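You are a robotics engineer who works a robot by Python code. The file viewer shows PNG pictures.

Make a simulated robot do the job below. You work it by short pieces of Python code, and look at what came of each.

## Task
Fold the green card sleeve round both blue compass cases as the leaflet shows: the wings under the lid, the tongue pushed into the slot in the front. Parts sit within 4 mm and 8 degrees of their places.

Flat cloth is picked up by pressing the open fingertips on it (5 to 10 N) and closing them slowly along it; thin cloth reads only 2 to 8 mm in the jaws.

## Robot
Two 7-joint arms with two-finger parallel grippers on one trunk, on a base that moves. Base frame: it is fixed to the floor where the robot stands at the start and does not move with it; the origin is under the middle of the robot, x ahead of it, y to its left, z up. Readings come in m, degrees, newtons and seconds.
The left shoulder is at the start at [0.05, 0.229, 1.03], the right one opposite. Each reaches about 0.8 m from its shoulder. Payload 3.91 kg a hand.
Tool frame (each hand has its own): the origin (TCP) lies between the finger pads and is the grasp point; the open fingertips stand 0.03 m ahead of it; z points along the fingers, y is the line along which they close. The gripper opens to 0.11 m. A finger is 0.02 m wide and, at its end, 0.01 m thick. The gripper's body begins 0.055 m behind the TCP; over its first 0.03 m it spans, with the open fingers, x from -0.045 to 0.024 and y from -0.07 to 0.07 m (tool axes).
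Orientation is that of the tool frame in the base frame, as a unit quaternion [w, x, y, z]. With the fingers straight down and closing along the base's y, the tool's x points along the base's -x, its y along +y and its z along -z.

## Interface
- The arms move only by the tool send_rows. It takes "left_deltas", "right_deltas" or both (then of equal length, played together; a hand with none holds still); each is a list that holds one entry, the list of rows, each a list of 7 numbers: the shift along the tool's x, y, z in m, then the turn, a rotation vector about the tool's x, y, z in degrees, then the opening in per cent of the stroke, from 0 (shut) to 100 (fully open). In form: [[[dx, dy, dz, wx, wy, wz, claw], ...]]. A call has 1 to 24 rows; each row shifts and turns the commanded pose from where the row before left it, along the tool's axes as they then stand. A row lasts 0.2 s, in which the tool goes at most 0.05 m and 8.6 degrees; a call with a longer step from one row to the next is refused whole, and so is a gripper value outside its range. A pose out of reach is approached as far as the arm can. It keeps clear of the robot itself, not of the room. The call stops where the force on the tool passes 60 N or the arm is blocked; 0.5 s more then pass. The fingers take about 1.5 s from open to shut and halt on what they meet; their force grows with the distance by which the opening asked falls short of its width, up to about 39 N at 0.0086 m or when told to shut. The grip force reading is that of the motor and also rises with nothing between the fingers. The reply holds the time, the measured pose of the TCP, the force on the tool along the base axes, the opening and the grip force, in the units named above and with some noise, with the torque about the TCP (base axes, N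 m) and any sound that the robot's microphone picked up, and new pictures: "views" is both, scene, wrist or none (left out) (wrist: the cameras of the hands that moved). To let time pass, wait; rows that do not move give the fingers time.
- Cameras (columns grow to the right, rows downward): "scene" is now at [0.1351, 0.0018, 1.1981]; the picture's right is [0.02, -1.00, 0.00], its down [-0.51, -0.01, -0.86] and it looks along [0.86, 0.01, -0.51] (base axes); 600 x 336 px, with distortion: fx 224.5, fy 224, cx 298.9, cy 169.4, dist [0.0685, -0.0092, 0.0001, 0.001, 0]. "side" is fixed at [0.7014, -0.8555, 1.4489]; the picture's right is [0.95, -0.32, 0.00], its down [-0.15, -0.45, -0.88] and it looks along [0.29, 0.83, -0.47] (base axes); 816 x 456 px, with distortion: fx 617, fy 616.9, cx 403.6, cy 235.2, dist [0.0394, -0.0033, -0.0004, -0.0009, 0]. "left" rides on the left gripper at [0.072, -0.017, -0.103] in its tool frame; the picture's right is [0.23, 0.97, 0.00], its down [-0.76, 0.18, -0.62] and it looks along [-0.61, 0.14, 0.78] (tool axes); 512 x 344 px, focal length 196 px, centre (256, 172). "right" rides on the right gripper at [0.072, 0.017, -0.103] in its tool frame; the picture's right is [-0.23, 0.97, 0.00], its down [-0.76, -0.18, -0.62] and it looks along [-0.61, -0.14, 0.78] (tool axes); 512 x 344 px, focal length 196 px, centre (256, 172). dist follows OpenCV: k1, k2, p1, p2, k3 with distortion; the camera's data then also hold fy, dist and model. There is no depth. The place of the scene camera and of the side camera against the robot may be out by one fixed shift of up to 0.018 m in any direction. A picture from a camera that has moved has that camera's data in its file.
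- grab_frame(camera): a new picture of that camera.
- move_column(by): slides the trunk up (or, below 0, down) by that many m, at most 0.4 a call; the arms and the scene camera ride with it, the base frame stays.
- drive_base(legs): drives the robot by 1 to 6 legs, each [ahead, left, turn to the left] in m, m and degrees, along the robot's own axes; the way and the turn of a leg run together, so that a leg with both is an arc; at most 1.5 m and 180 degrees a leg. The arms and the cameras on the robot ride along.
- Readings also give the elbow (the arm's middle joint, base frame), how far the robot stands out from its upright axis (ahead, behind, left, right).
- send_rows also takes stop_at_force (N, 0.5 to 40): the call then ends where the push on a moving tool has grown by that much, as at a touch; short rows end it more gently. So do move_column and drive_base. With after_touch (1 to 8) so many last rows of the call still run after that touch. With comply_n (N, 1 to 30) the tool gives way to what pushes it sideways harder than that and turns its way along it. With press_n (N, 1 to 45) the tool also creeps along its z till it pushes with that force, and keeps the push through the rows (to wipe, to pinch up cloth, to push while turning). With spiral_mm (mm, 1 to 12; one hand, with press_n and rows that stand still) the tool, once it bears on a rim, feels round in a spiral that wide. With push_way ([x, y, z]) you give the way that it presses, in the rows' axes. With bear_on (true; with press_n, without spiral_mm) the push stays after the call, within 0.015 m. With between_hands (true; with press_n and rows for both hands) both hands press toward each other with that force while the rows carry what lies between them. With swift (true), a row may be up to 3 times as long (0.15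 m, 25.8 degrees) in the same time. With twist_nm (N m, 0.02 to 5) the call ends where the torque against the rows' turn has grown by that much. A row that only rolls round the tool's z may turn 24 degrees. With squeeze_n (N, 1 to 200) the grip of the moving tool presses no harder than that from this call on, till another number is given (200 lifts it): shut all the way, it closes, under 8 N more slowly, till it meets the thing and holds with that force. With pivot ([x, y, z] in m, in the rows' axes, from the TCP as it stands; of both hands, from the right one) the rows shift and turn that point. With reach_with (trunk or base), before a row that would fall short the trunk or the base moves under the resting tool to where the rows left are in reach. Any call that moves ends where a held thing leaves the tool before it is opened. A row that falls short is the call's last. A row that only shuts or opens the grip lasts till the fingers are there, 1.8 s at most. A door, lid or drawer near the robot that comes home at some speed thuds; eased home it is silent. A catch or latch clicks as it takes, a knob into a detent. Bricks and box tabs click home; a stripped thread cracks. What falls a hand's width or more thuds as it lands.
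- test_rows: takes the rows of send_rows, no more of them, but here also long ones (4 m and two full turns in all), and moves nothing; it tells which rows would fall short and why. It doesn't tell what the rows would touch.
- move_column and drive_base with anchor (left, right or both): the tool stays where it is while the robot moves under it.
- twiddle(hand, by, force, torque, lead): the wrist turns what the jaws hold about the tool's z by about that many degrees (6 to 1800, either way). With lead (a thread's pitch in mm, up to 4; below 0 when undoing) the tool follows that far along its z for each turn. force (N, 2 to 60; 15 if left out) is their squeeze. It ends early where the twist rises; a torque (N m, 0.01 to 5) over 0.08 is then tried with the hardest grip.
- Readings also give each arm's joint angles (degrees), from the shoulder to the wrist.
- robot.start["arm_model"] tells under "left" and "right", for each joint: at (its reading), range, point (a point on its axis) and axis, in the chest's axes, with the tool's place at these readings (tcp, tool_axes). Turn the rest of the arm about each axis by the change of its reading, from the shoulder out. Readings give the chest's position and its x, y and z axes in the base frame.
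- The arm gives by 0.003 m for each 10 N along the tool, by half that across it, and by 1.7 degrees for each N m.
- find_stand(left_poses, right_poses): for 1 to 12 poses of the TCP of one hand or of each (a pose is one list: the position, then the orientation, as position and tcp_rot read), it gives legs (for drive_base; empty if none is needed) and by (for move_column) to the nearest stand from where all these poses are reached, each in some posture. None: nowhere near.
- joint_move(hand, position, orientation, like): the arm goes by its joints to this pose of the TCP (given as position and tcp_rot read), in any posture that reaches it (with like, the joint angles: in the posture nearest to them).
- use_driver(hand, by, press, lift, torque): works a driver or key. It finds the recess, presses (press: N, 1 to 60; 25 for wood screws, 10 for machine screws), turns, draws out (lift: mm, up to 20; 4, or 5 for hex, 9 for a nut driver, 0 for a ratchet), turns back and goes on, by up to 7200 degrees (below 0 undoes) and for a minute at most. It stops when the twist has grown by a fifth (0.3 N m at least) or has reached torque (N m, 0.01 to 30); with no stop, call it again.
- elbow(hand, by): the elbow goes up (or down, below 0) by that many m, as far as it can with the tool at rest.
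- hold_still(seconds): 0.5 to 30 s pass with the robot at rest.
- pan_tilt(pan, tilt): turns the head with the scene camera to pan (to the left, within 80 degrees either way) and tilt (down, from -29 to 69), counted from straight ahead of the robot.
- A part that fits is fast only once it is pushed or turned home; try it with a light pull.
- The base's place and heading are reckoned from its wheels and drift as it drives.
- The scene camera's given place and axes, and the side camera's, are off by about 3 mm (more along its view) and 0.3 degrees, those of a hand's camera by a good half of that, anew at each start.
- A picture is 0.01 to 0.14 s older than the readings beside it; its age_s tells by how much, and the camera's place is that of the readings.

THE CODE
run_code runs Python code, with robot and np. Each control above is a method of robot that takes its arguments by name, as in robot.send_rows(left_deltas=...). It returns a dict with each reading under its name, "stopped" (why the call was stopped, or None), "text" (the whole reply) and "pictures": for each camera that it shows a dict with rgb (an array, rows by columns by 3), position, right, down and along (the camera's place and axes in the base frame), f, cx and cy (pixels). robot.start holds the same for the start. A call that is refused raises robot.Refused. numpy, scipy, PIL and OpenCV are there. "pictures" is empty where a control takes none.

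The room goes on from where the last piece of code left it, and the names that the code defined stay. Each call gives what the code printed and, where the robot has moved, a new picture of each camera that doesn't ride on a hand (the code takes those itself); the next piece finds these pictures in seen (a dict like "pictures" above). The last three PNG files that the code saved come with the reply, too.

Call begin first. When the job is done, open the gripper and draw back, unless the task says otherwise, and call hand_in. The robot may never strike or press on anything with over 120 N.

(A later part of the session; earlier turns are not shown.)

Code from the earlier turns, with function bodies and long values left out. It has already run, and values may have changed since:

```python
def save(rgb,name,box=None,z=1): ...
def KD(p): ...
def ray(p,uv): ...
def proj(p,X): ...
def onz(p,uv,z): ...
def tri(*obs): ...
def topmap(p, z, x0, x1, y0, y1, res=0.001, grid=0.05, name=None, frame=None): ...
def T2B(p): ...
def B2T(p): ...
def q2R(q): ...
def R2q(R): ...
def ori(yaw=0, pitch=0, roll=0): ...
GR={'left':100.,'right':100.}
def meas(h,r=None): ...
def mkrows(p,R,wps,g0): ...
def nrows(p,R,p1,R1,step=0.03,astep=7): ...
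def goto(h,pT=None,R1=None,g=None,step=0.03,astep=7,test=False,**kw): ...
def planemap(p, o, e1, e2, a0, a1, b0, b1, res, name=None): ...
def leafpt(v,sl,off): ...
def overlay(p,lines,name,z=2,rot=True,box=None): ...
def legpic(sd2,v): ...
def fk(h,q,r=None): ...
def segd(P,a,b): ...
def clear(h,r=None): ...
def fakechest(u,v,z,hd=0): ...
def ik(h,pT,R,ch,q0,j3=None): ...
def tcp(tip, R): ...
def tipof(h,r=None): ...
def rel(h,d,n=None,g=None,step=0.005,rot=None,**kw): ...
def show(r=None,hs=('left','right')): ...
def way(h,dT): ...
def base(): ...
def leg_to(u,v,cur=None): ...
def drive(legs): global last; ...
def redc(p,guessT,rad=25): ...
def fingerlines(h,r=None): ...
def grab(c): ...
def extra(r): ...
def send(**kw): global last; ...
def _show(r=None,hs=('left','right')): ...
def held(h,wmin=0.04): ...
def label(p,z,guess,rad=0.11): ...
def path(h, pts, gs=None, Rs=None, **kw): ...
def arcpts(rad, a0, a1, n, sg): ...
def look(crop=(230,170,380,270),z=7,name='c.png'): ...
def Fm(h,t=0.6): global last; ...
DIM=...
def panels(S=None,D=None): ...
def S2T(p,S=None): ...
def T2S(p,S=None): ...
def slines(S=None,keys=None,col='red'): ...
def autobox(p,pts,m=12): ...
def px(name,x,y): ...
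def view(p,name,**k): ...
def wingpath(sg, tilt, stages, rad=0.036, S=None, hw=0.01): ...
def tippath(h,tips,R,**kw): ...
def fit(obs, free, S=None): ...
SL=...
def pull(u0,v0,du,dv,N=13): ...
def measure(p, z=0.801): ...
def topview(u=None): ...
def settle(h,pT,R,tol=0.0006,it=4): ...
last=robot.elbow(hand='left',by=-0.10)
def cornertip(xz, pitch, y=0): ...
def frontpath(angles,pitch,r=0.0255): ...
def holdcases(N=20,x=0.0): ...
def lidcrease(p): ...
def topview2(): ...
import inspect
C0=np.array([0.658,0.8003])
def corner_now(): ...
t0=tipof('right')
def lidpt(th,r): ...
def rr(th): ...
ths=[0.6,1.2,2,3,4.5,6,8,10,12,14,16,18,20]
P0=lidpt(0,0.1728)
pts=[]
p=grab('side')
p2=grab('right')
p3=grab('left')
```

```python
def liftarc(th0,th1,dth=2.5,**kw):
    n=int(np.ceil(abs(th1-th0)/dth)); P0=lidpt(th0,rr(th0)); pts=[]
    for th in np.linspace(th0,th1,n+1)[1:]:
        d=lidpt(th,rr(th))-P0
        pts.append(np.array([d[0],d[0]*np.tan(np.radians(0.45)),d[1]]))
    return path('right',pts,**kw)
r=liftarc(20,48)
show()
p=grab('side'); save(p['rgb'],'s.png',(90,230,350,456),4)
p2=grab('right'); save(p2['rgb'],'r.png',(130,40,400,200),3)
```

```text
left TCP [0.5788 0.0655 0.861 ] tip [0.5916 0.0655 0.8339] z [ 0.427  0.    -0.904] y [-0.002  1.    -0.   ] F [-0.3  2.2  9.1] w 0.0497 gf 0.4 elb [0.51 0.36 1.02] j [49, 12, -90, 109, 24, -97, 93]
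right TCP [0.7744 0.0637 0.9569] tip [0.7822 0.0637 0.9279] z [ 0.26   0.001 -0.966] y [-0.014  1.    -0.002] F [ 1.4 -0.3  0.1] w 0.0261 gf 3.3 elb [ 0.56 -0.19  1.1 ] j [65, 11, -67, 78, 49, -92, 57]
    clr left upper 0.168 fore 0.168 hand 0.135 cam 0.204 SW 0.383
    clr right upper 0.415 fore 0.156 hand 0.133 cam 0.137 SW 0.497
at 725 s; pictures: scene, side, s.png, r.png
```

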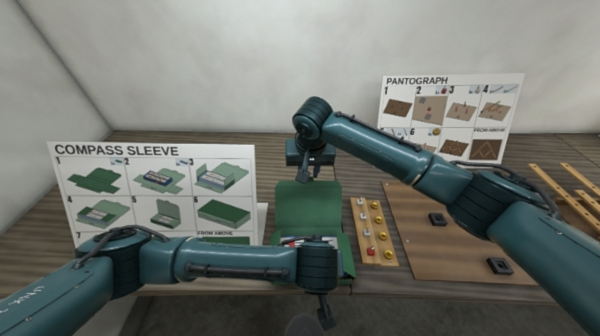

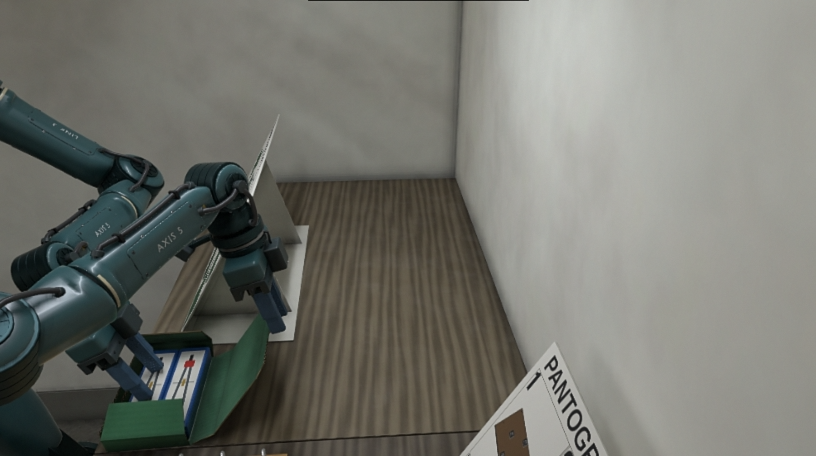

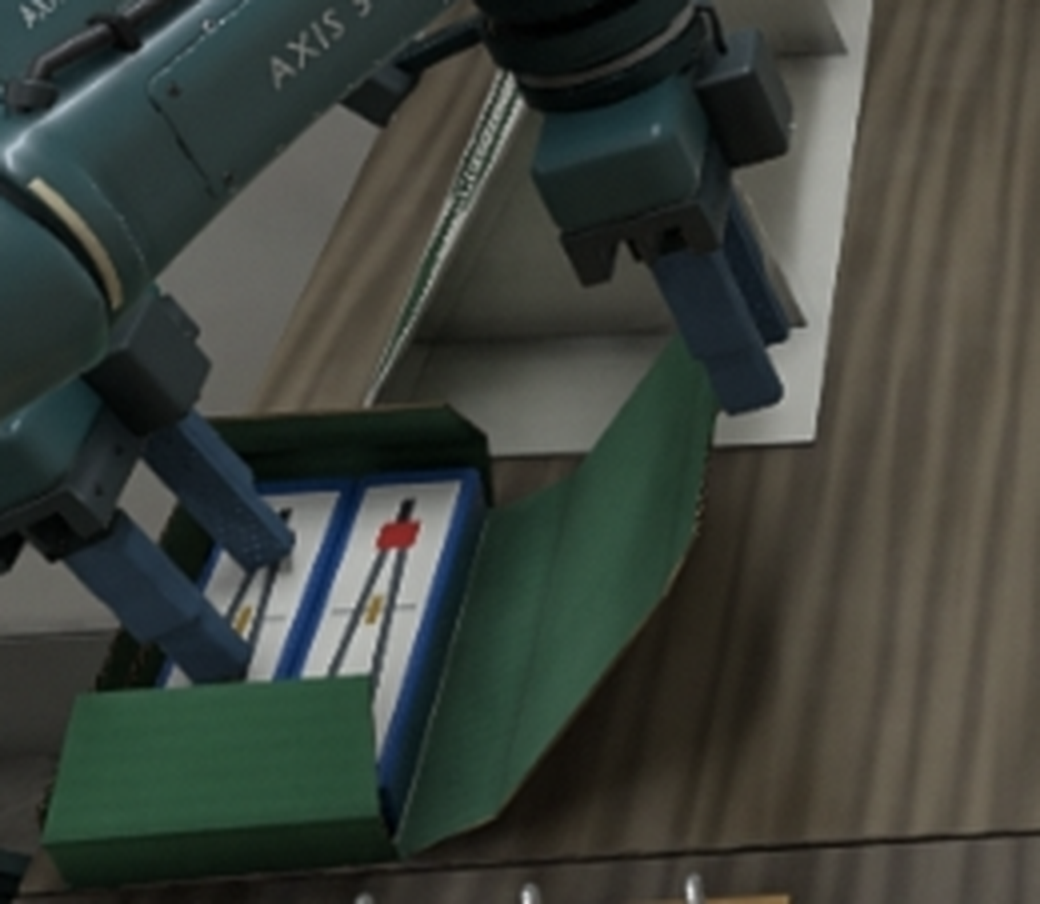

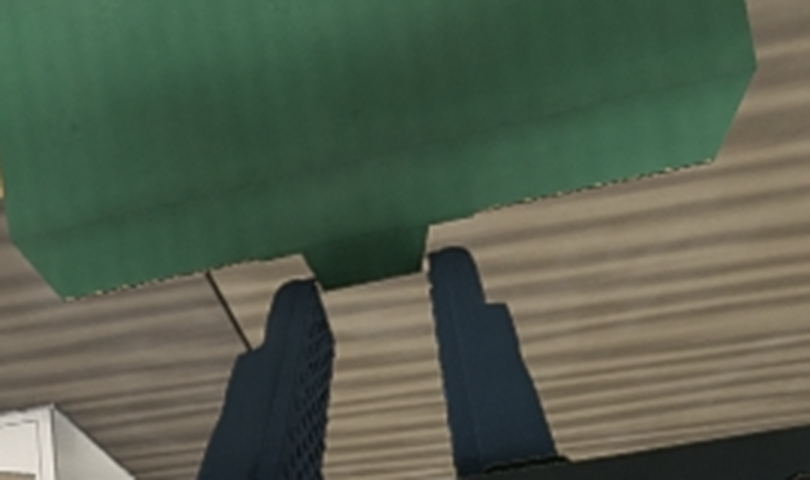

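```python
rr0=rr
def rr(th): return rr0(th)-0.006*np.clip((th-48)/20,0,1)
r=liftarc(48,68,dth=2.5)
show()
p=grab('side'); save(p['rgb'],'s.png',(60,180,350,456),3)
p2=grab('right'); save(p2['rgb'],'r.png',(130,40,400,200),3)
```

```text
!! ['stopped in row 8 (right hand): the held thing left the tool; the commanded pose is now the measured one']
left TCP [0.5788 0.0654 0.861 ] tip [0.5917 0.0654 0.8339] z [ 0.427  0.    -0.904] y [-0.002  1.    -0.   ] F [-0.9  1.5 10.3] w 0.0497 gf 0.5 elb [0.52 0.36 1.02] j [49, 12, -90, 109, 24, -97, 93]
right TCP [0.7264 0.0634 0.9825] tip [0.7342 0.0634 0.9535] z [ 0.26  -0.001 -0.966] y [-0.011  1.    -0.004] F [ 1.6  0.1 -0.1] w 0.0181 gf 0.0 elb [ 0.56 -0.2   1.09] j [63, 14, -66, 92, 50, -99, 65]
    clr left upper 0.168 fore 0.168 hand 0.135 cam 0.204 SW 0.384
    clr right upper 0.432 fore 0.178 hand 0.132 cam 0.160 SW 0.451
at 727 s; pictures: scene, side, s.png, r.png
```

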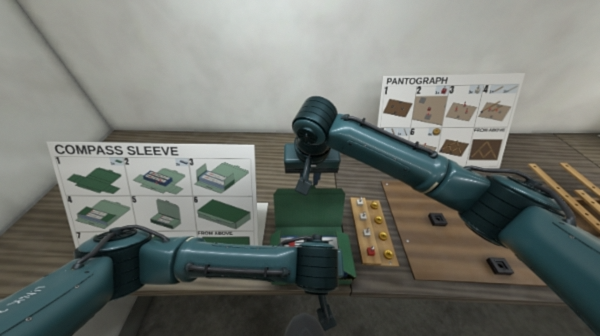

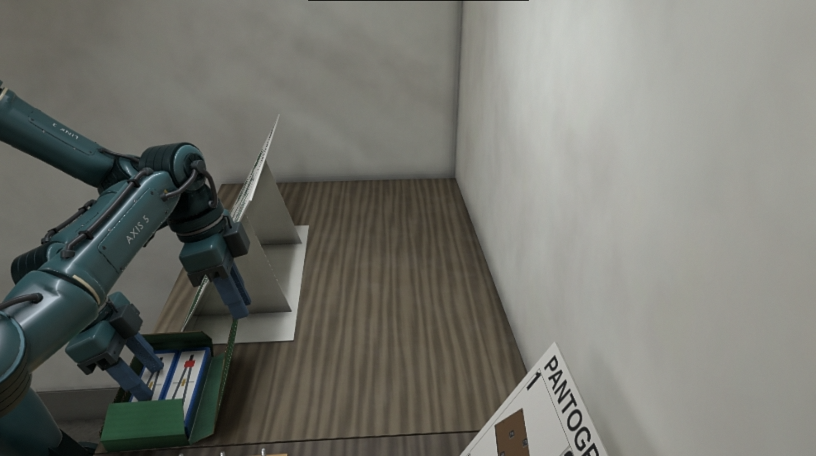

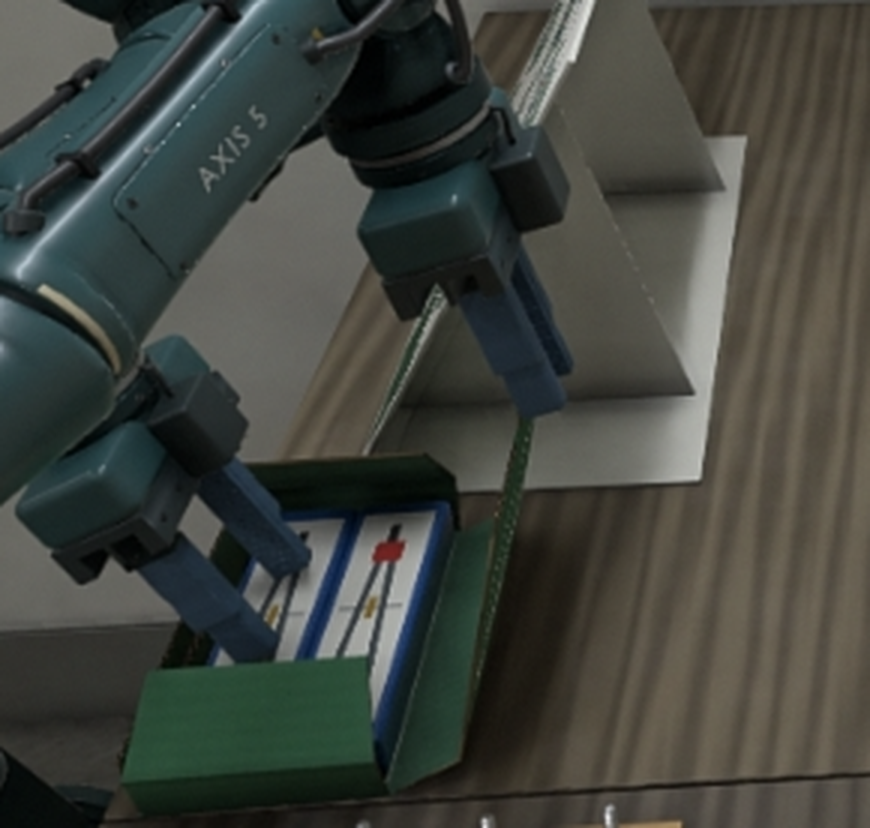

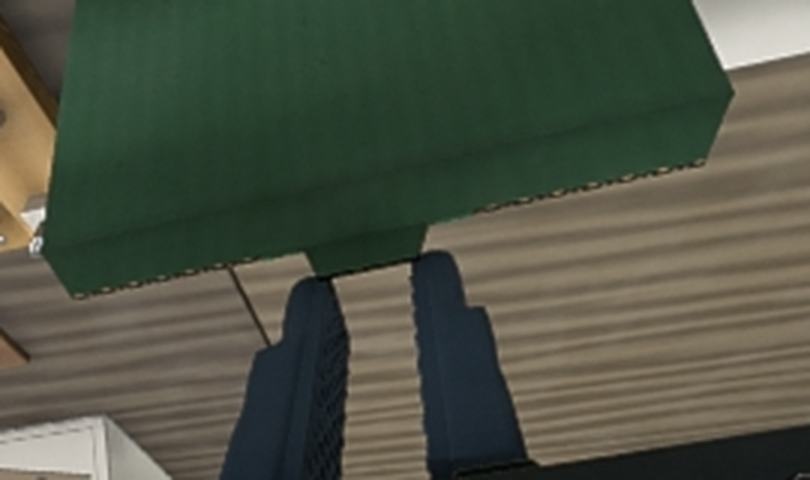

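```python
print(Fm('right',8))
show()
p=grab('side'); save(p['rgb'],'s.png',(60,180,350,456),3)
p2=grab('right'); save(p2['rgb'],'r.png',(130,40,400,200),3)
```

```text
[1.11  0.498 0.4  ]
left TCP [0.5789 0.0653 0.861 ] tip [0.5917 0.0654 0.8339] z [ 0.427  0.001 -0.904] y [-0.004  1.    -0.001] F [-1.3  1.8 11.7] w 0.0497 gf 0.0 elb [0.52 0.36 1.02] j [49, 12, -90, 109, 24, -96, 93]
right TCP [0.7261 0.0637 0.9827] tip [0.7338 0.0637 0.9537] z [ 0.258 -0.001 -0.966] y [-0.011  1.    -0.004] F [1.1 0.5 0.4] w 0.0155 gf 0.0 elb [ 0.56 -0.2   1.09] j [63, 14, -66, 92, 50, -100, 65]
    clr left upper 0.168 fore 0.168 hand 0.135 cam 0.204 SW 0.384
    clr right upper 0.431 fore 0.178 hand 0.132 cam 0.160 SW 0.451
at 735 s; pictures: scene, side, s.png, r.png
```

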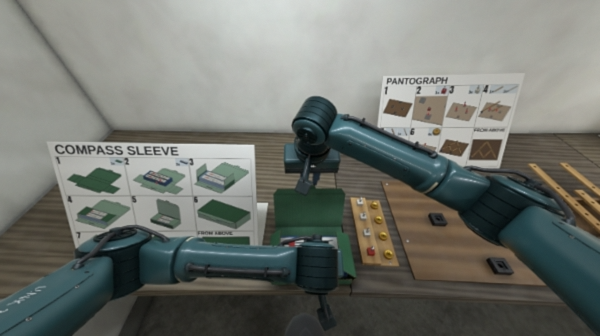

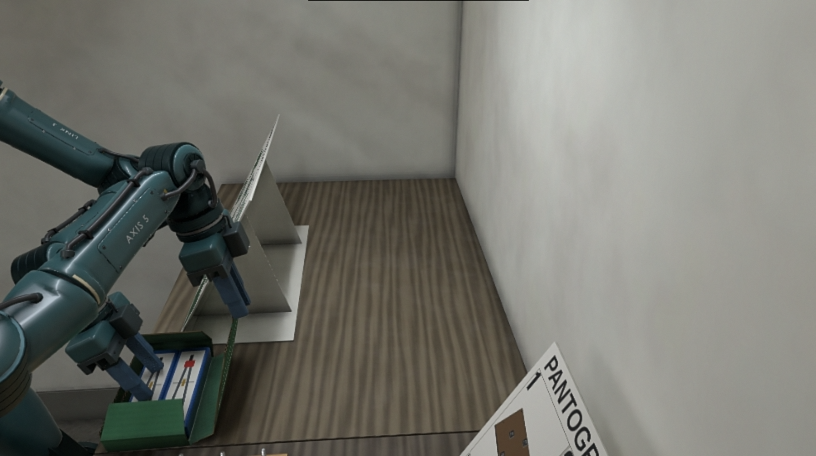

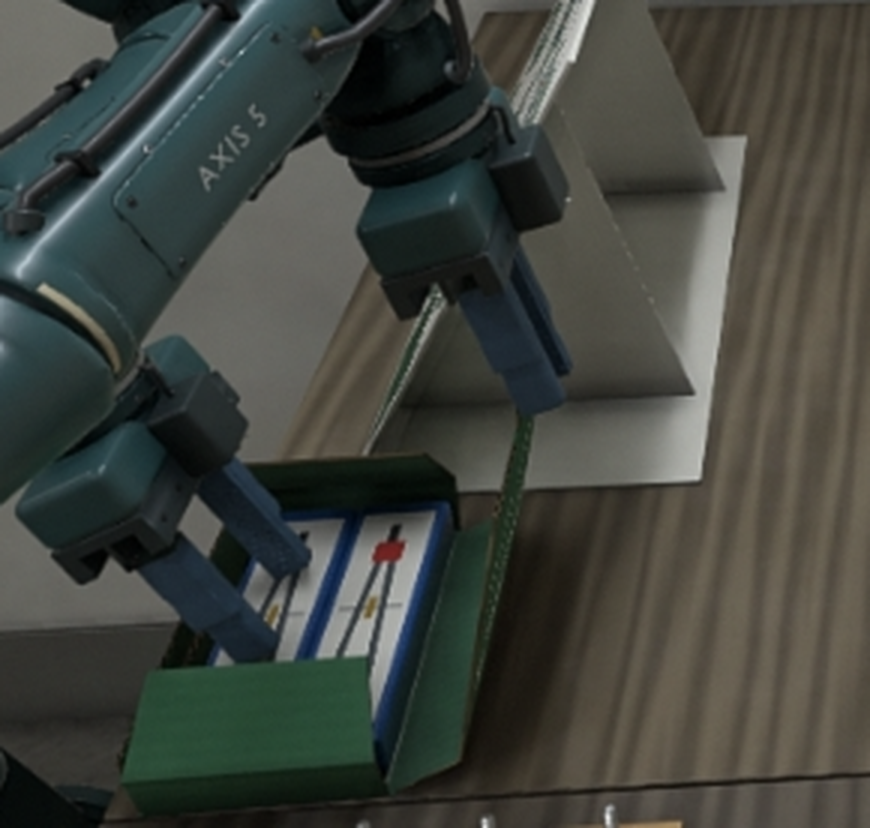

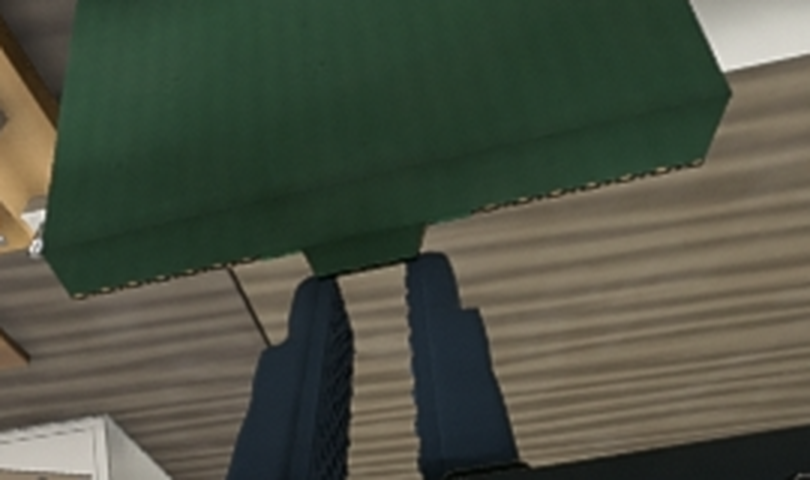

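```python
print(GR)
P0=lidpt(67,0.1655); pts=[]
for th,r_ in [(64,0.1662),(61,0.167),(58,0.168),(55,0.169),(52,0.170),(49,0.172),(47,0.175),(46,0.18),(46,0.187),(47,0.195)]:
    d=lidpt(th,r_)-P0; pts.append(np.array([d[0],0,d[1]]))
r=path('right',pts,gs=[14]*len(pts))
Fm('right',1.5)
show()
p=grab('side'); save(p['rgb'],'s.png',(60,180,350,456),3)
p2=grab('right'); save(p2['rgb'],'r.png')
print(np.round(ori(90,20,0),2))
```

```text
{'left': 45, 'right': 15}
left TCP [0.5789 0.0653 0.861 ] tip [0.5917 0.0654 0.8339] z [ 0.427  0.001 -0.904] y [-0.004  1.    -0.001] F [-0.8  1.3  9.8] w 0.0497 gf 0.5 elb [0.52 0.36 1.02] j [49, 12, -90, 109, 24, -96, 93]
right TCP [0.7954 0.0637 0.9716] tip [0.8031 0.0637 0.9426] z [ 0.258 -0.001 -0.966] y [-0.011  1.    -0.004] F [ 0.  -0.4 -0.2] w 0.0155 gf 0.0 elb [ 0.57 -0.17  1.11] j [67, 9, -65, 73, 49, -92, 54]
    clr left upper 0.168 fore 0.168 hand 0.135 cam 0.204 SW 0.384
    clr right upper 0.404 fore 0.165 hand 0.138 cam 0.134 SW 0.514
Traceback (most recent call last):
  File "code92", line 10, in <module>
    print(np.round(ori(90,20,0),2))
          ~~~~~~~~^^^^^^^^^^^^^^^^
TypeError: Argument 'other' has incorrect type (expected scipy.spatial.transform._rotation.Rotation, got float)
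at 739 s; pictures: scene, side, s.png, r.png
```

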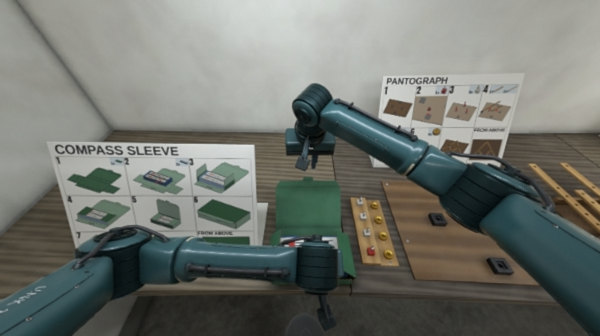

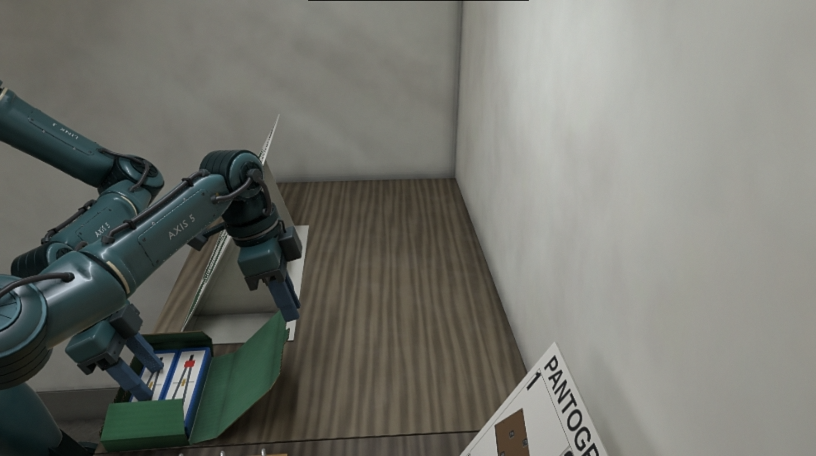

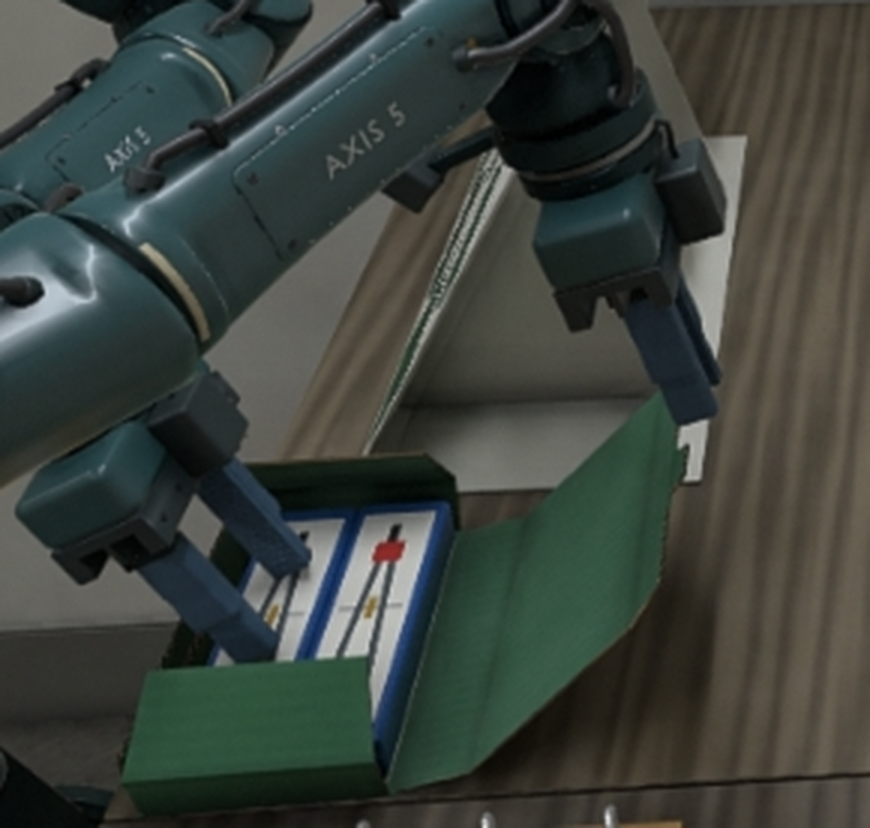

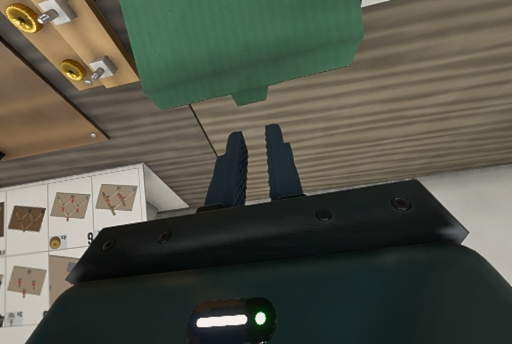

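```python
print(np.round(ori(90,20,0).as_matrix(),2))
import dis
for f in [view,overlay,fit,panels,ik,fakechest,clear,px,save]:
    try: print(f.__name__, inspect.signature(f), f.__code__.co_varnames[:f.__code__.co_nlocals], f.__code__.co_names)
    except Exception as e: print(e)
S=dict(SL,B1=17,B2=28)
view(p,'s.png',S=S)
view(p2,'r.png',S=S,keys=['B1','B2','B3','B4'])
```

```text
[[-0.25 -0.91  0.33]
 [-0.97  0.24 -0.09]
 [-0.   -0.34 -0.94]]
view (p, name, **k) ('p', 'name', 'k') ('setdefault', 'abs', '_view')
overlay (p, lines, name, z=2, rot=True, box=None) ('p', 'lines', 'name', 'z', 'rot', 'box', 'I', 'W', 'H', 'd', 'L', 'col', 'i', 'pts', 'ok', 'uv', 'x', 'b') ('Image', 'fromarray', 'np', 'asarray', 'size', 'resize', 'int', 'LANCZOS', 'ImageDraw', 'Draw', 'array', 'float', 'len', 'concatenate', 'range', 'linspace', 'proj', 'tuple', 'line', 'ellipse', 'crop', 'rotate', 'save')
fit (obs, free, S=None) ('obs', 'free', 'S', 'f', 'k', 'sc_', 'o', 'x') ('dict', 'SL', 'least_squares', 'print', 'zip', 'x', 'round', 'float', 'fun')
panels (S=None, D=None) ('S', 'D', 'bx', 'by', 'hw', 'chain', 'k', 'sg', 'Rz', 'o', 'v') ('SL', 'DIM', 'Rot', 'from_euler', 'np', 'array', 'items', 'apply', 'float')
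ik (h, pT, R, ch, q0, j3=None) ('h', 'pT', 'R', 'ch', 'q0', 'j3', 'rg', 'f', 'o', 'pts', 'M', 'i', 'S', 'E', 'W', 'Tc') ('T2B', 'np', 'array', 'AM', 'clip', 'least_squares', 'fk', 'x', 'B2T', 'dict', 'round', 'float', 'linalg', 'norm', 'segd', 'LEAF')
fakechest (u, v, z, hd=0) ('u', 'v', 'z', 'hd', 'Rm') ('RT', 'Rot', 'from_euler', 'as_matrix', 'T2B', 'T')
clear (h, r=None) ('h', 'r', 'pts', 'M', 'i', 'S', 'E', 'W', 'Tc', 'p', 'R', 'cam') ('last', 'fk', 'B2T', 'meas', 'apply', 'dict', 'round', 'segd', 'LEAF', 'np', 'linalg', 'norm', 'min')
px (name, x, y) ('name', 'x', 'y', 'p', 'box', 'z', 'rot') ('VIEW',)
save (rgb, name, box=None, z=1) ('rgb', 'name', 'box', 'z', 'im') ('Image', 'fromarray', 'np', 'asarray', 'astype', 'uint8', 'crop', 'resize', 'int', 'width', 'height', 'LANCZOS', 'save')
at 739 s; pictures: s.png, r.png
```

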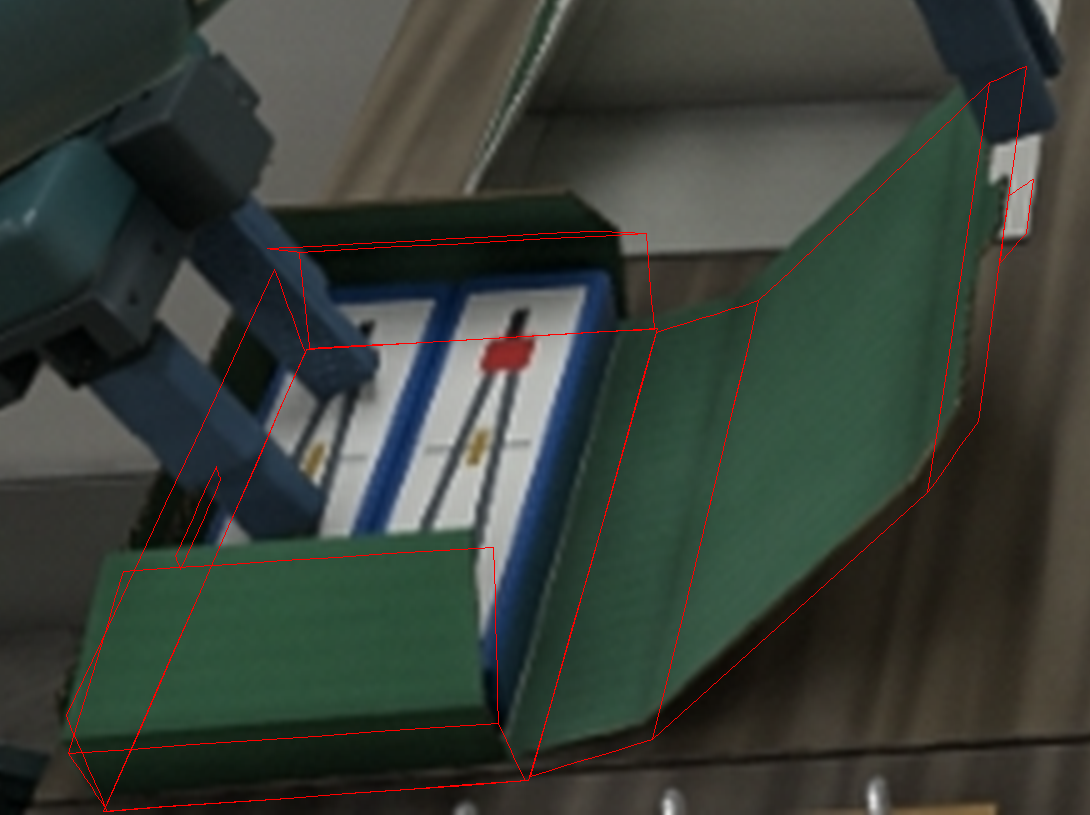

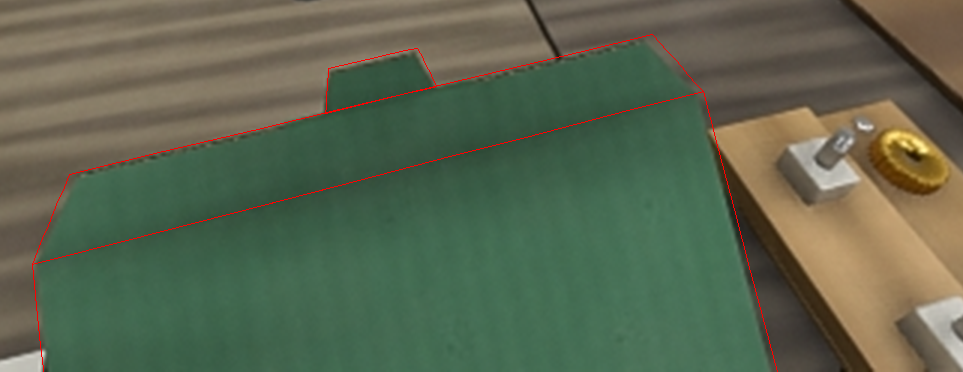

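```python
SL.update(B1=17,B2=28)
print([k for k in last.keys()])
ch=fakechest(0.23,0.089,1.217)
print(ch)
qR=[67, 9, -65, 73, 49, -92, 54]; qL=[49, 12, -90, 109, 24, -96, 93]
print({h:[j['range'] for j in robot.start['arm_model'][h]['joints']] if 'joints' in robot.start['arm_model'][h] else robot.start['arm_model'][h].keys() for h in ['left','right']})
def RTm(R): return np.round(np.array([B2T(c) for c in R.as_matrix().T]),2)
print(RTm(ori(90,15,15)))
for tip,R in [((0.81,0.03,0.885),ori(90,15,0)),((0.66,0.03,0.94),ori(90,15,15))]:
    print(ik('right',tcp(np.array(tip),R),R,ch,qR))
```

```text
['stopped', 'text', 'clock', 'left_position', 'left_tcp_rot', 'left_wrist_force', 'left_mean force', 'left_still pressing with', 'left_torque', 'left_grip_width', 'left_gripper_force', 'left_joint angles', 'left_elbow', 'right_position', 'right_tcp_rot', 'right_wrist_force', 'right_mean force', 'right_torque', 'right_grip_width', 'right_gripper_force', 'right_joint angles', 'right_elbow', 'trunk travel left (down, up)', 'robot x, y, heading', 'stands out', 'chest position', 'chest axes', 'head pan, tilt', 'stops so far', 'pictures']
{'chest position': array([0.2451, 0.0277, 1.217 ]), 'chest axes': array([[ 0.9673, -0.2538, -0.    ],
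       [ 0.2538,  0.9673,  0.    ],
       [ 0.    , -0.    ,  1.    ]])}
{'left': dict_keys(['at', 'range', 'point', 'axis', 'slides', 'tcp', 'tool_axes']), 'right': dict_keys(['at', 'range', 'point', 'axis', 'slides', 'tcp', 'tool_axes'])}
[[-0.   -0.97 -0.26]
 [-0.97  0.07 -0.25]
 [ 0.26  0.25 -0.93]]
{'q': array([ 61.,  13., -65.,  72.,  46., -87., -39.]), 'err': 0.0, 'E': array([ 0.551, -0.192,  1.075]), 'up': 0.42, 'fore': 0.171, 'SW': 0.517}
{'q': array([ 55.,  34., -65., 118.,  56., -87., -15.]), 'err': 0.0, 'E': array([ 0.504, -0.299,  1.072]), 'up': 0.529, 'fore': 0.269, 'SW': 0.35}
at 739 s; pictures: none, as the robot has not moved
```

```python
print(robot.start['arm_model']['left']['range'], robot.start['arm_model']['right']['range'])
print(RTm(ori(0,45,12)))
Ap=[('wing',(0.58,0.064,0.836),ori(0.45,45,0)),('wingroll',(0.58,0.073,0.85),ori(0.45,45,12)),('above',(0.57,0.064,0.88),ori(0.45,45,0)),('out',(0.49,0.064,0.85),ori(0.45,45,0)),('tongue',(0.515,0.064,0.825),ori(0.45,40,0)),('flap',(0.535,0.064,0.815),ori(0.45,55,0))]
Bp=[('behind70',(0.74,0.03,0.93),ori(90,15,0)),('vert',(0.66,0.03,0.94),ori(90,15,0)),('fwd',(0.60,0.03,0.92),ori(90,15,0)),('closed',(0.58,0.064,0.838),ori(90,10,0))]
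for st in [(0.13,0.05,1.21),(0.17,0.05,1.21),(0.15,0.089,1.21),(0.19,0.05,1.25),(0.15,0.0,1.21)]:
    ch=fakechest(*st); print('stand',st)
    for h,L,q0 in [('left',Ap,qL),('right',Bp,[61,13,-65,72,46,-87,-39])]:
        for n,tip,R in L:
            o=ik(h,tcp(np.array(tip),R),R,ch,q0); print('  ',h,n,o)
```

```text
: 0.253, 'fore': 0.244, 'SW': 0.4}
   left above {'q': array([ 53.,  20., -90., 115.,   8., -95.,  91.]), 'err': 0.0, 'E': array([0.42 , 0.365, 1.032]), 'up': 0.256, 'fore': 0.256, 'SW': 0.363}
   left out {'q': array([  37.,   19.,  -90.,  121.,   -8., -102.,   89.]), 'err': 0.0, 'E': array([0.361, 0.362, 0.971]), 'up': 0.276, 'fore': 0.276, 'SW': 0.334}
   left tongue {'q': array([ 42.,  20., -90., 115.,   2., -95.,  91.]), 'err': 0.0, 'E': array([0.379, 0.365, 0.987]), 'up': 0.268, 'fore': 0.268, 'SW': 0.361}
   left flap {'q': array([ 33.,  20., -90., 109., -22., -90.,  91.]), 'err': 0.0, 'E': array([0.343, 0.364, 0.96 ]), 'up': 0.285, 'fore': 0.274, 'SW': 0.386}
   right behind70 {'q': array([ 69.,   4., -65.,  60.,  49., -88., -42.]), 'err': 0.0, 'E': array([ 0.474, -0.183,  1.109]), 'up': 0.452, 'fore': 0.191, 'SW': 0.549}
   right vert {'q': array([ 64.,  12., -65.,  85.,  48., -98., -29.]), 'err': 0.0, 'E': array([ 0.46 , -0.225,  1.083]), 'up': 0.487, 'fore': 0.229, 'SW': 0.475}
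   right fwd {'q': array([  57.,   15.,  -65.,   99.,   44., -103.,  -22.]), 'err': 0.0, 'E': array([ 0.439, -0.24 ,  1.049]), 'up': 0.5, 'fore': 0.259, 'SW': 0.426}
   right closed {'q': array([ 47.,   8., -65.,  89.,  36., -98., -25.]), 'err': 0.0, 'E': array([ 0.411, -0.202,  1.004]), 'up': 0.468, 'fore': 0.208, 'SW': 0.463}
stand (0.17, 0.05, 1.21)
   left wing {'q': array([ 43.,  20., -90., 113.,  -2., -94.,  90.]), 'err': 0.0, 'E': array([0.424, 0.365, 0.992]), 'up': 0.232, 'fore': 0.231, 'SW': 0.368}
   left wingroll {'q': array([  45.,   15.,  -90.,  111.,   -1., -105.,   82.]), 'err': 0.0, 'E': array([0.434, 0.341, 0.993]), 'up': 0.224, 'fore': 0.224, 'SW': 0.377}
   left above {'q': array([  48.,   19.,  -90.,  120.,    3., -101.,   91.]), 'err': 0.0, 'E': array([0.443, 0.362, 1.01 ]), 'up': 0.225, 'fore': 0.225, 'SW': 0.338}
   left out {'q': array([  29.,   18.,  -90.,  125.,  -16., -106.,   86.]), 'err': 0.0, 'E': array([0.367, 0.357, 0.948]), 'up': 0.259, 'fore': 0.259, 'SW': 0.318}
   left tongue {'q': array([  35.,   19.,  -90.,  120.,   -5., -100.,   90.]), 'err': 0.0, 'E': array([0.393, 0.363, 0.966]), 'up': 0.245, 'fore': 0.245, 'SW': 0.342}
   left flap {'q': array([ 27.,  20., -90., 113., -28., -93.,  89.]), 'err': 0.0, 'E': array([0.354, 0.365, 0.943]), 'up': 0.268, 'fore': 0.267, 'SW': 0.37}
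   right behind70 {'q': array([ 66.,   9., -65.,  74.,  48., -93., -35.]), 'err': 0.0, 'E': array([ 0.506, -0.207,  1.091]), 'up': 0.454, 'fore': 0.191, 'SW': 0.513}
   right vert {'q': array([  61.,   14.,  -65.,   95.,   48., -102.,  -23.]), 'err': 0.0, 'E': array([ 0.491, -0.236,  1.069]), 'up': 0.481, 'fore': 0.229, 'SW': 0.44}
   right fwd {'q': array([  53.,   15.,  -65.,  108.,   43., -107.,  -17.]), 'err': 0.0, 'E': array([ 0.468, -0.244,  1.035]), 'up': 0.489, 'fore': 0.259, 'SW': 0.393}
   right closed {'q': array([  42.,    9.,  -65.,   98.,   33., -103.,  -22.]), 'err': 0.0, 'E': array([ 0.433, -0.208,  0.986]), 'up': 0.459, 'fore': 0.208, 'SW': 0.432}
stand (0.15, 0.089, 1.21)
   left wing {'q': array([ 46.,  12., -90., 105.,   1., -93.,  90.]), 'err': 0.0, 'E': array([0.42 , 0.365, 0.996]), 'up': 0.237, 'fore': 0.234, 'SW': 0.403}
   left wingroll {'q': array([  47.,    8.,  -90.,  103.,    2., -103.,   82.]), 'err': 0.0, 'E': array([0.427, 0.341, 1.   ]), 'up': 0.233, 'fore': 0.233, 'SW': 0.413}
   left above {'q': array([  51.,   12.,  -90.,  112.,    6., -100.,   91.]), 'err': 0.0, 'E': array([0.438, 0.363, 1.016]), 'up': 0.231, 'fore': 0.231, 'SW': 0.375}
   left out {'q': array([  33.,   11.,  -90.,  117.,  -12., -106.,   87.]), 'err': 0.0, 'E': array([0.369, 0.358, 0.953]), 'up': 0.259, 'fore': 0.259, 'SW': 0.353}
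   left tongue {'q': array([  39.,   12.,  -90.,  112.,   -1., -100.,   90.]), 'err': 0.0, 'E': array([0.392, 0.363, 0.97 ]), 'up': 0.248, 'fore': 0.248, 'SW': 0.376}
   left flap {'q': array([ 30.,  12., -90., 106., -25., -93.,  89.]), 'err': 0.0, 'E': array([0.353, 0.365, 0.944]), 'up': 0.269, 'fore': 0.267, 'SW': 0.401}
   right behind70 {'q': array([ 67.,  13., -65.,  72.,  51., -91., -39.]), 'err': 0.0, 'E': array([ 0.485, -0.192,  1.098]), 'up': 0.451, 'fore': 0.191, 'SW': 0.517}
   right vert {'q': array([ 62.,  20., -65.,  95.,  51., -99., -27.]), 'err': 0.0, 'E': array([ 0.468, -0.229,  1.08 ]), 'up': 0.486, 'fore': 0.229, 'SW': 0.441}
   right fwd {'q': array([  55.,   23.,  -65.,  108.,   47., -103.,  -20.]), 'err': 0.0, 'E': array([ 0.446, -0.242,  1.05 ]), 'up': 0.5, 'fore': 0.259, 'SW': 0.391}
   right closed {'q': array([ 44.,  15., -65.,  99.,  38., -99., -24.]), 'err': 0.0, 'E': array([ 0.419, -0.205,  0.999]), 'up': 0.466, 'fore': 0.208, 'SW': 0.427}
stand (0.19, 0.05, 1.25)
   left wing {'q': array([ 36.,  20., -90., 110.,  -9., -90.,  90.]), 'err': 0.0, 'E': array([0.414, 0.364, 1.007]), 'up': 0.248, 'fore': 0.238, 'SW': 0.383}
   left wingroll {'q': array([  37.,   15.,  -90.,  108.,   -9., -101.,   81.]), 'err': 0.0, 'E': array([0.422, 0.341, 1.006]), 'up': 0.241, 'fore': 0.239, 'SW': 0.39}
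   left above {'q': array([ 39.,  20., -90., 118.,  -6., -98.,  90.]), 'err': 0.0, 'E': array([0.429, 0.364, 1.018]), 'up': 0.241, 'fore': 0.241, 'SW': 0.35}
   left out {'q': array([  21.,   19.,  -90.,  120.,  -24., -100.,   86.]), 'err': 0.0, 'E': array([0.348, 0.362, 0.971]), 'up': 0.287, 'fore': 0.287, 'SW': 0.339}
   left tongue {'q': array([ 28.,  20., -90., 115., -13., -95.,  89.]), 'err': 0.0, 'E': array([0.378, 0.365, 0.985]), 'up': 0.268, 'fore': 0.268, 'SW': 0.36}
   left flap {'q': array([ 20.,  19., -90., 107., -35., -88.,  92.]), 'err': 0.0, 'E': array([0.344, 0.363, 0.97 ]), 'up': 0.289, 'fore': 0.275, 'SW': 0.393}
   right behind70 {'q': array([ 60.,  10., -65.,  77.,  44., -92., -33.]), 'err': 0.0, 'E': array([ 0.511, -0.213,  1.102]), 'up': 0.46, 'fore': 0.191, 'SW': 0.502}
   right vert {'q': array([  54.,   14.,  -65.,   98.,   42., -101.,  -23.]), 'err': 0.0, 'E': array([ 0.491, -0.239,  1.077]), 'up': 0.485, 'fore': 0.229, 'SW': 0.43}
   right fwd {'q': array([  45.,   16.,  -65.,  109.,   35., -106.,  -18.]), 'err': 0.0, 'E': array([ 0.461, -0.244,  1.041]), 'up': 0.494, 'fore': 0.259, 'SW': 0.386}
   right closed {'q': array([  35.,    9.,  -65.,   97.,   26., -100.,  -23.]), 'err': 0.0, 'E': array([ 0.424, -0.208,  1.001]), 'up': 0.467, 'fore': 0.208, 'SW': 0.434}
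stand (0.15, 0.0, 1.21)
   left wing {'q': array([ 46.,  29., -90., 117.,   1., -88.,  90.]), 'err': 0.0, 'E': array([0.401, 0.363, 1.015]), 'up': 0.263, 'fore': 0.244, 'SW': 0.354}
   left wingroll {'q': array([ 47.,  25., -90., 116.,   2., -99.,  82.]), 'err': 0.0, 'E': array([0.413, 0.341, 1.013]), 'up': 0.252, 'fore': 0.244, 'SW': 0.359}
   left above {'q': array([ 51.,  30., -90., 124.,   6., -94.,  91.]), 'err': 0.0, 'E': array([0.417, 0.365, 1.034]), 'up': 0.259, 'fore': 0.259, 'SW': 0.322}
   left out {'q': array([  33.,   29.,  -90.,  130.,  -12., -100.,   88.]), 'err': 0.0, 'E': array([0.354, 0.363, 0.976]), 'up': 0.284, 'fore': 0.284, 'SW': 0.295}
   left tongue {'q': array([ 39.,  30., -90., 124.,  -1., -94.,  90.]), 'err': 0.0, 'E': array([0.375, 0.365, 0.992]), 'up': 0.274, 'fore': 0.274, 'SW': 0.323}
   left flap {'q': array([ 30.,  29., -90., 117., -25., -88.,  91.]), 'err': 0.0, 'E': array([0.34 , 0.363, 0.967]), 'up': 0.292, 'fore': 0.276, 'SW': 0.351}
   right behind70 {'q': array([ 69.,  -2., -65.,  58.,  46., -90., -38.]), 'err': 0.0, 'E': array([ 0.491, -0.199,  1.106]), 'up': 0.457, 'fore': 0.191, 'SW': 0.552}
   right vert {'q': array([  63.,    4.,  -65.,   83.,   45., -101.,  -25.]), 'err': 0.0, 'E': array([ 0.48 , -0.233,  1.075]), 'up': 0.484, 'fore': 0.229, 'SW': 0.483}
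   right fwd {'q': array([  55.,    6.,  -65.,   96.,   40., -106.,  -19.]), 'err': 0.0, 'E': array([ 0.458, -0.242,  1.037]), 'up': 0.492, 'fore': 0.259, 'SW': 0.437}
   right closed {'q': array([  45.,   -1.,  -65.,   85.,   31., -100.,  -23.]), 'err': 0.0, 'E': array([ 0.424, -0.206,  0.995]), 'up': 0.464, 'fore': 0.208, 'SW': 0.476}
at 739 s; pictures: none, as the robot has not moved
```

```python
print([list(np.round(x)) for x in robot.start['arm_model']['right']['range']])
RS=ori(90.5,15,0)
r=goto('right',tcp(np.array([0.815,0.045,0.97]),ori(0.5,15)),ori(0.5,15),g=0,squeeze_n=200)
r=goto('right',tcp(np.array([0.82,0.03,0.965]),RS),RS,g=0)
show()
p=grab('side'); save(p['rgb'],'s.png',(60,150,400,456),3)
p2=grab('right'); view(p2,'r.png')
```

```text
[[np.float64(-66.0), np.float64(170.0)], [np.float64(-23.0), np.float64(147.0)], [np.float64(-147.0), np.float64(147.0)], [np.float64(2.0), np.float64(144.0)], [np.float64(-164.0), np.float64(164.0)], [np.float64(-115.0), np.float64(115.0)], [np.float64(-172.0), np.float64(172.0)]]
left TCP [0.5789 0.0653 0.861 ] tip [0.5917 0.0653 0.8339] z [ 0.427 -0.001 -0.904] y [-0.003  1.    -0.003] F [-0.4 -1.5  8. ] w 0.0497 gf 0.1 elb [0.52 0.36 1.02] j [49, 12, -89, 110, 24, -97, 93]
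right TCP [0.8108 0.0292 0.9935] tip [0.8187 0.0294 0.9645] z [ 0.261  0.005 -0.965] y [-0.965 -0.008 -0.261] F [-0.  -0.7 -0.2] w 0.0 gf 30.4 elb [ 0.57 -0.21  1.15] j [76, 15, -76, 73, 62, -86, -35]
    clr left upper 0.168 fore 0.168 hand 0.135 cam 0.204 SW 0.383
    clr right upper 0.442 fore 0.207 hand 0.177 cam 0.247 SW 0.512
at 743 s; pictures: scene, side, s.png, r.png
```

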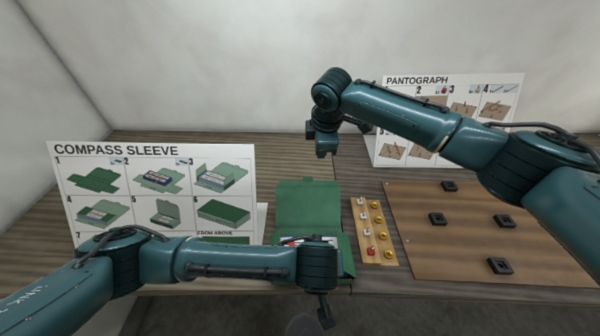

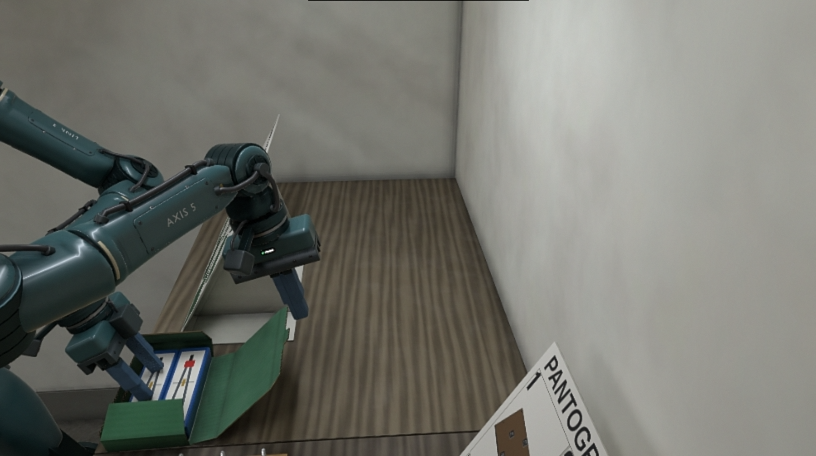

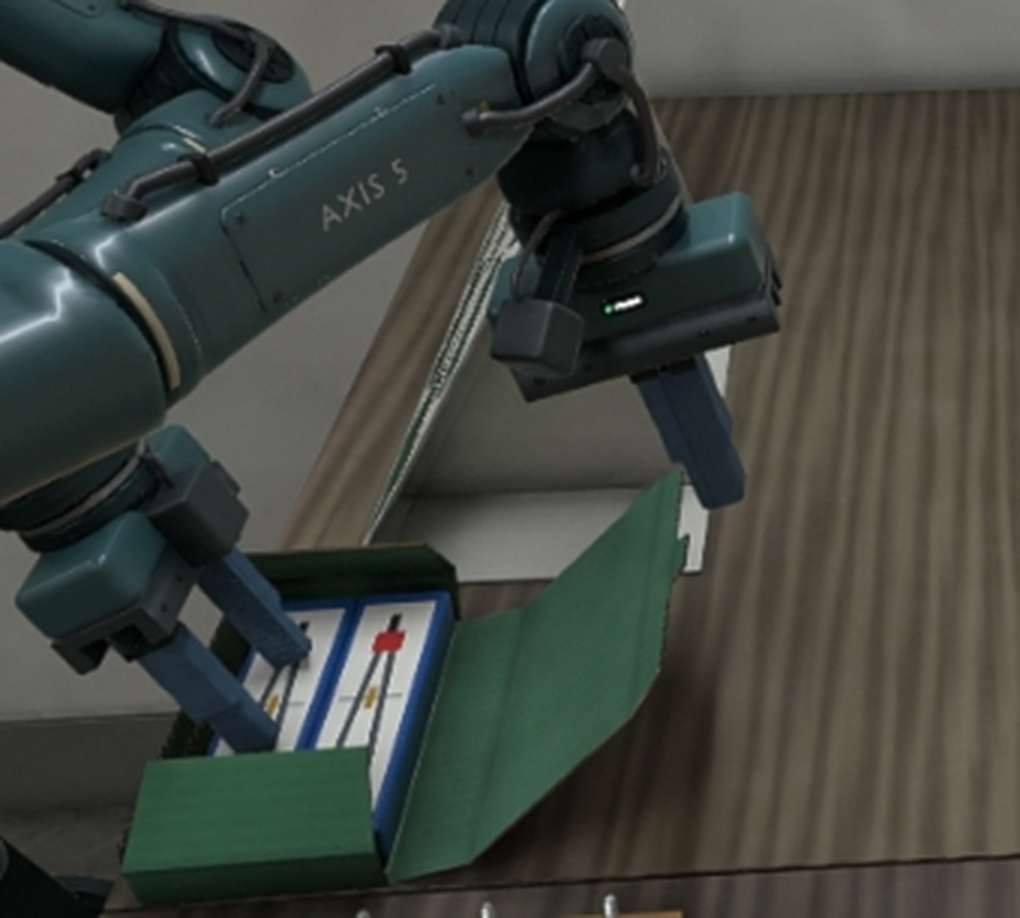

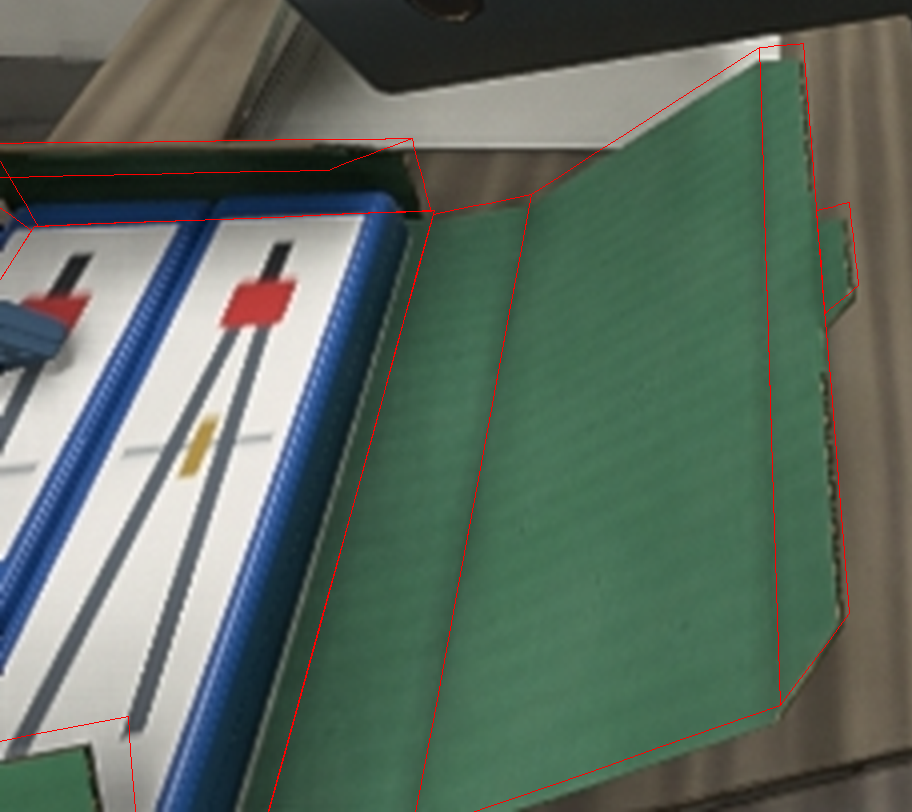

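```python
ch=fakechest(0.23,0.089,1.217); q0=[76,15,-76,73,62,-86,-35]
for tip,R in [((0.805,0.03,0.885),ori(90.5,0,15)),((0.652,0.03,0.94),ori(90.5,-12,20))]:
    print(ik('right',tcp(np.array(tip),R),R,ch,q0))
RS=ori(90.5,0,15)
r=goto('right',tcp(np.array([0.818,0.03,0.93]),RS),RS,g=0)
r=goto('right',tcp(np.array([0.812,0.03,0.883]),RS),RS,g=0,step=0.015)
show()
p2=grab('right'); view(p2,'r.png')
p=grab('side'); save(p['rgb'],'s.png',(60,150,400,456),3)
```

```text
{'q': array([ 70.,  16., -76.,  59.,  81., -77., -51.]), 'err': 0.0, 'E': array([ 0.567, -0.209,  1.119]), 'up': 0.439, 'fore': 0.237, 'SW': 0.55}
{'q': array([ 69.,  34., -76.,  97.,  94., -83., -33.]), 'err': 0.0, 'E': array([ 0.534, -0.295,  1.126]), 'up': 0.526, 'fore': 0.255, 'SW': 0.435}
left TCP [0.5789 0.0653 0.861 ] tip [0.5917 0.0653 0.8339] z [ 0.427 -0.001 -0.904] y [-0.003  1.    -0.003] F [-1.2 -0.7 10.2] w 0.0497 gf 0.6 elb [0.52 0.36 1.02] j [49, 12, -89, 110, 24, -97, 93]
right TCP [0.8125 0.0217 0.9122] tip [0.8125 0.0294 0.8832] z [ 0.001  0.256 -0.967] y [-1.    -0.007 -0.003] F [ 0.1 -0.4  0.2] w 0.0 gf 30.6 elb [ 0.56 -0.2   1.11] j [67, 13, -69, 55, 75, -80, -53]
    clr left upper 0.168 fore 0.168 hand 0.135 cam 0.204 SW 0.383
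    clr right upper 0.427 fore 0.240 hand 0.220 cam 0.289 SW 0.559
at 745 s; pictures: scene, side, r.png, s.png
```

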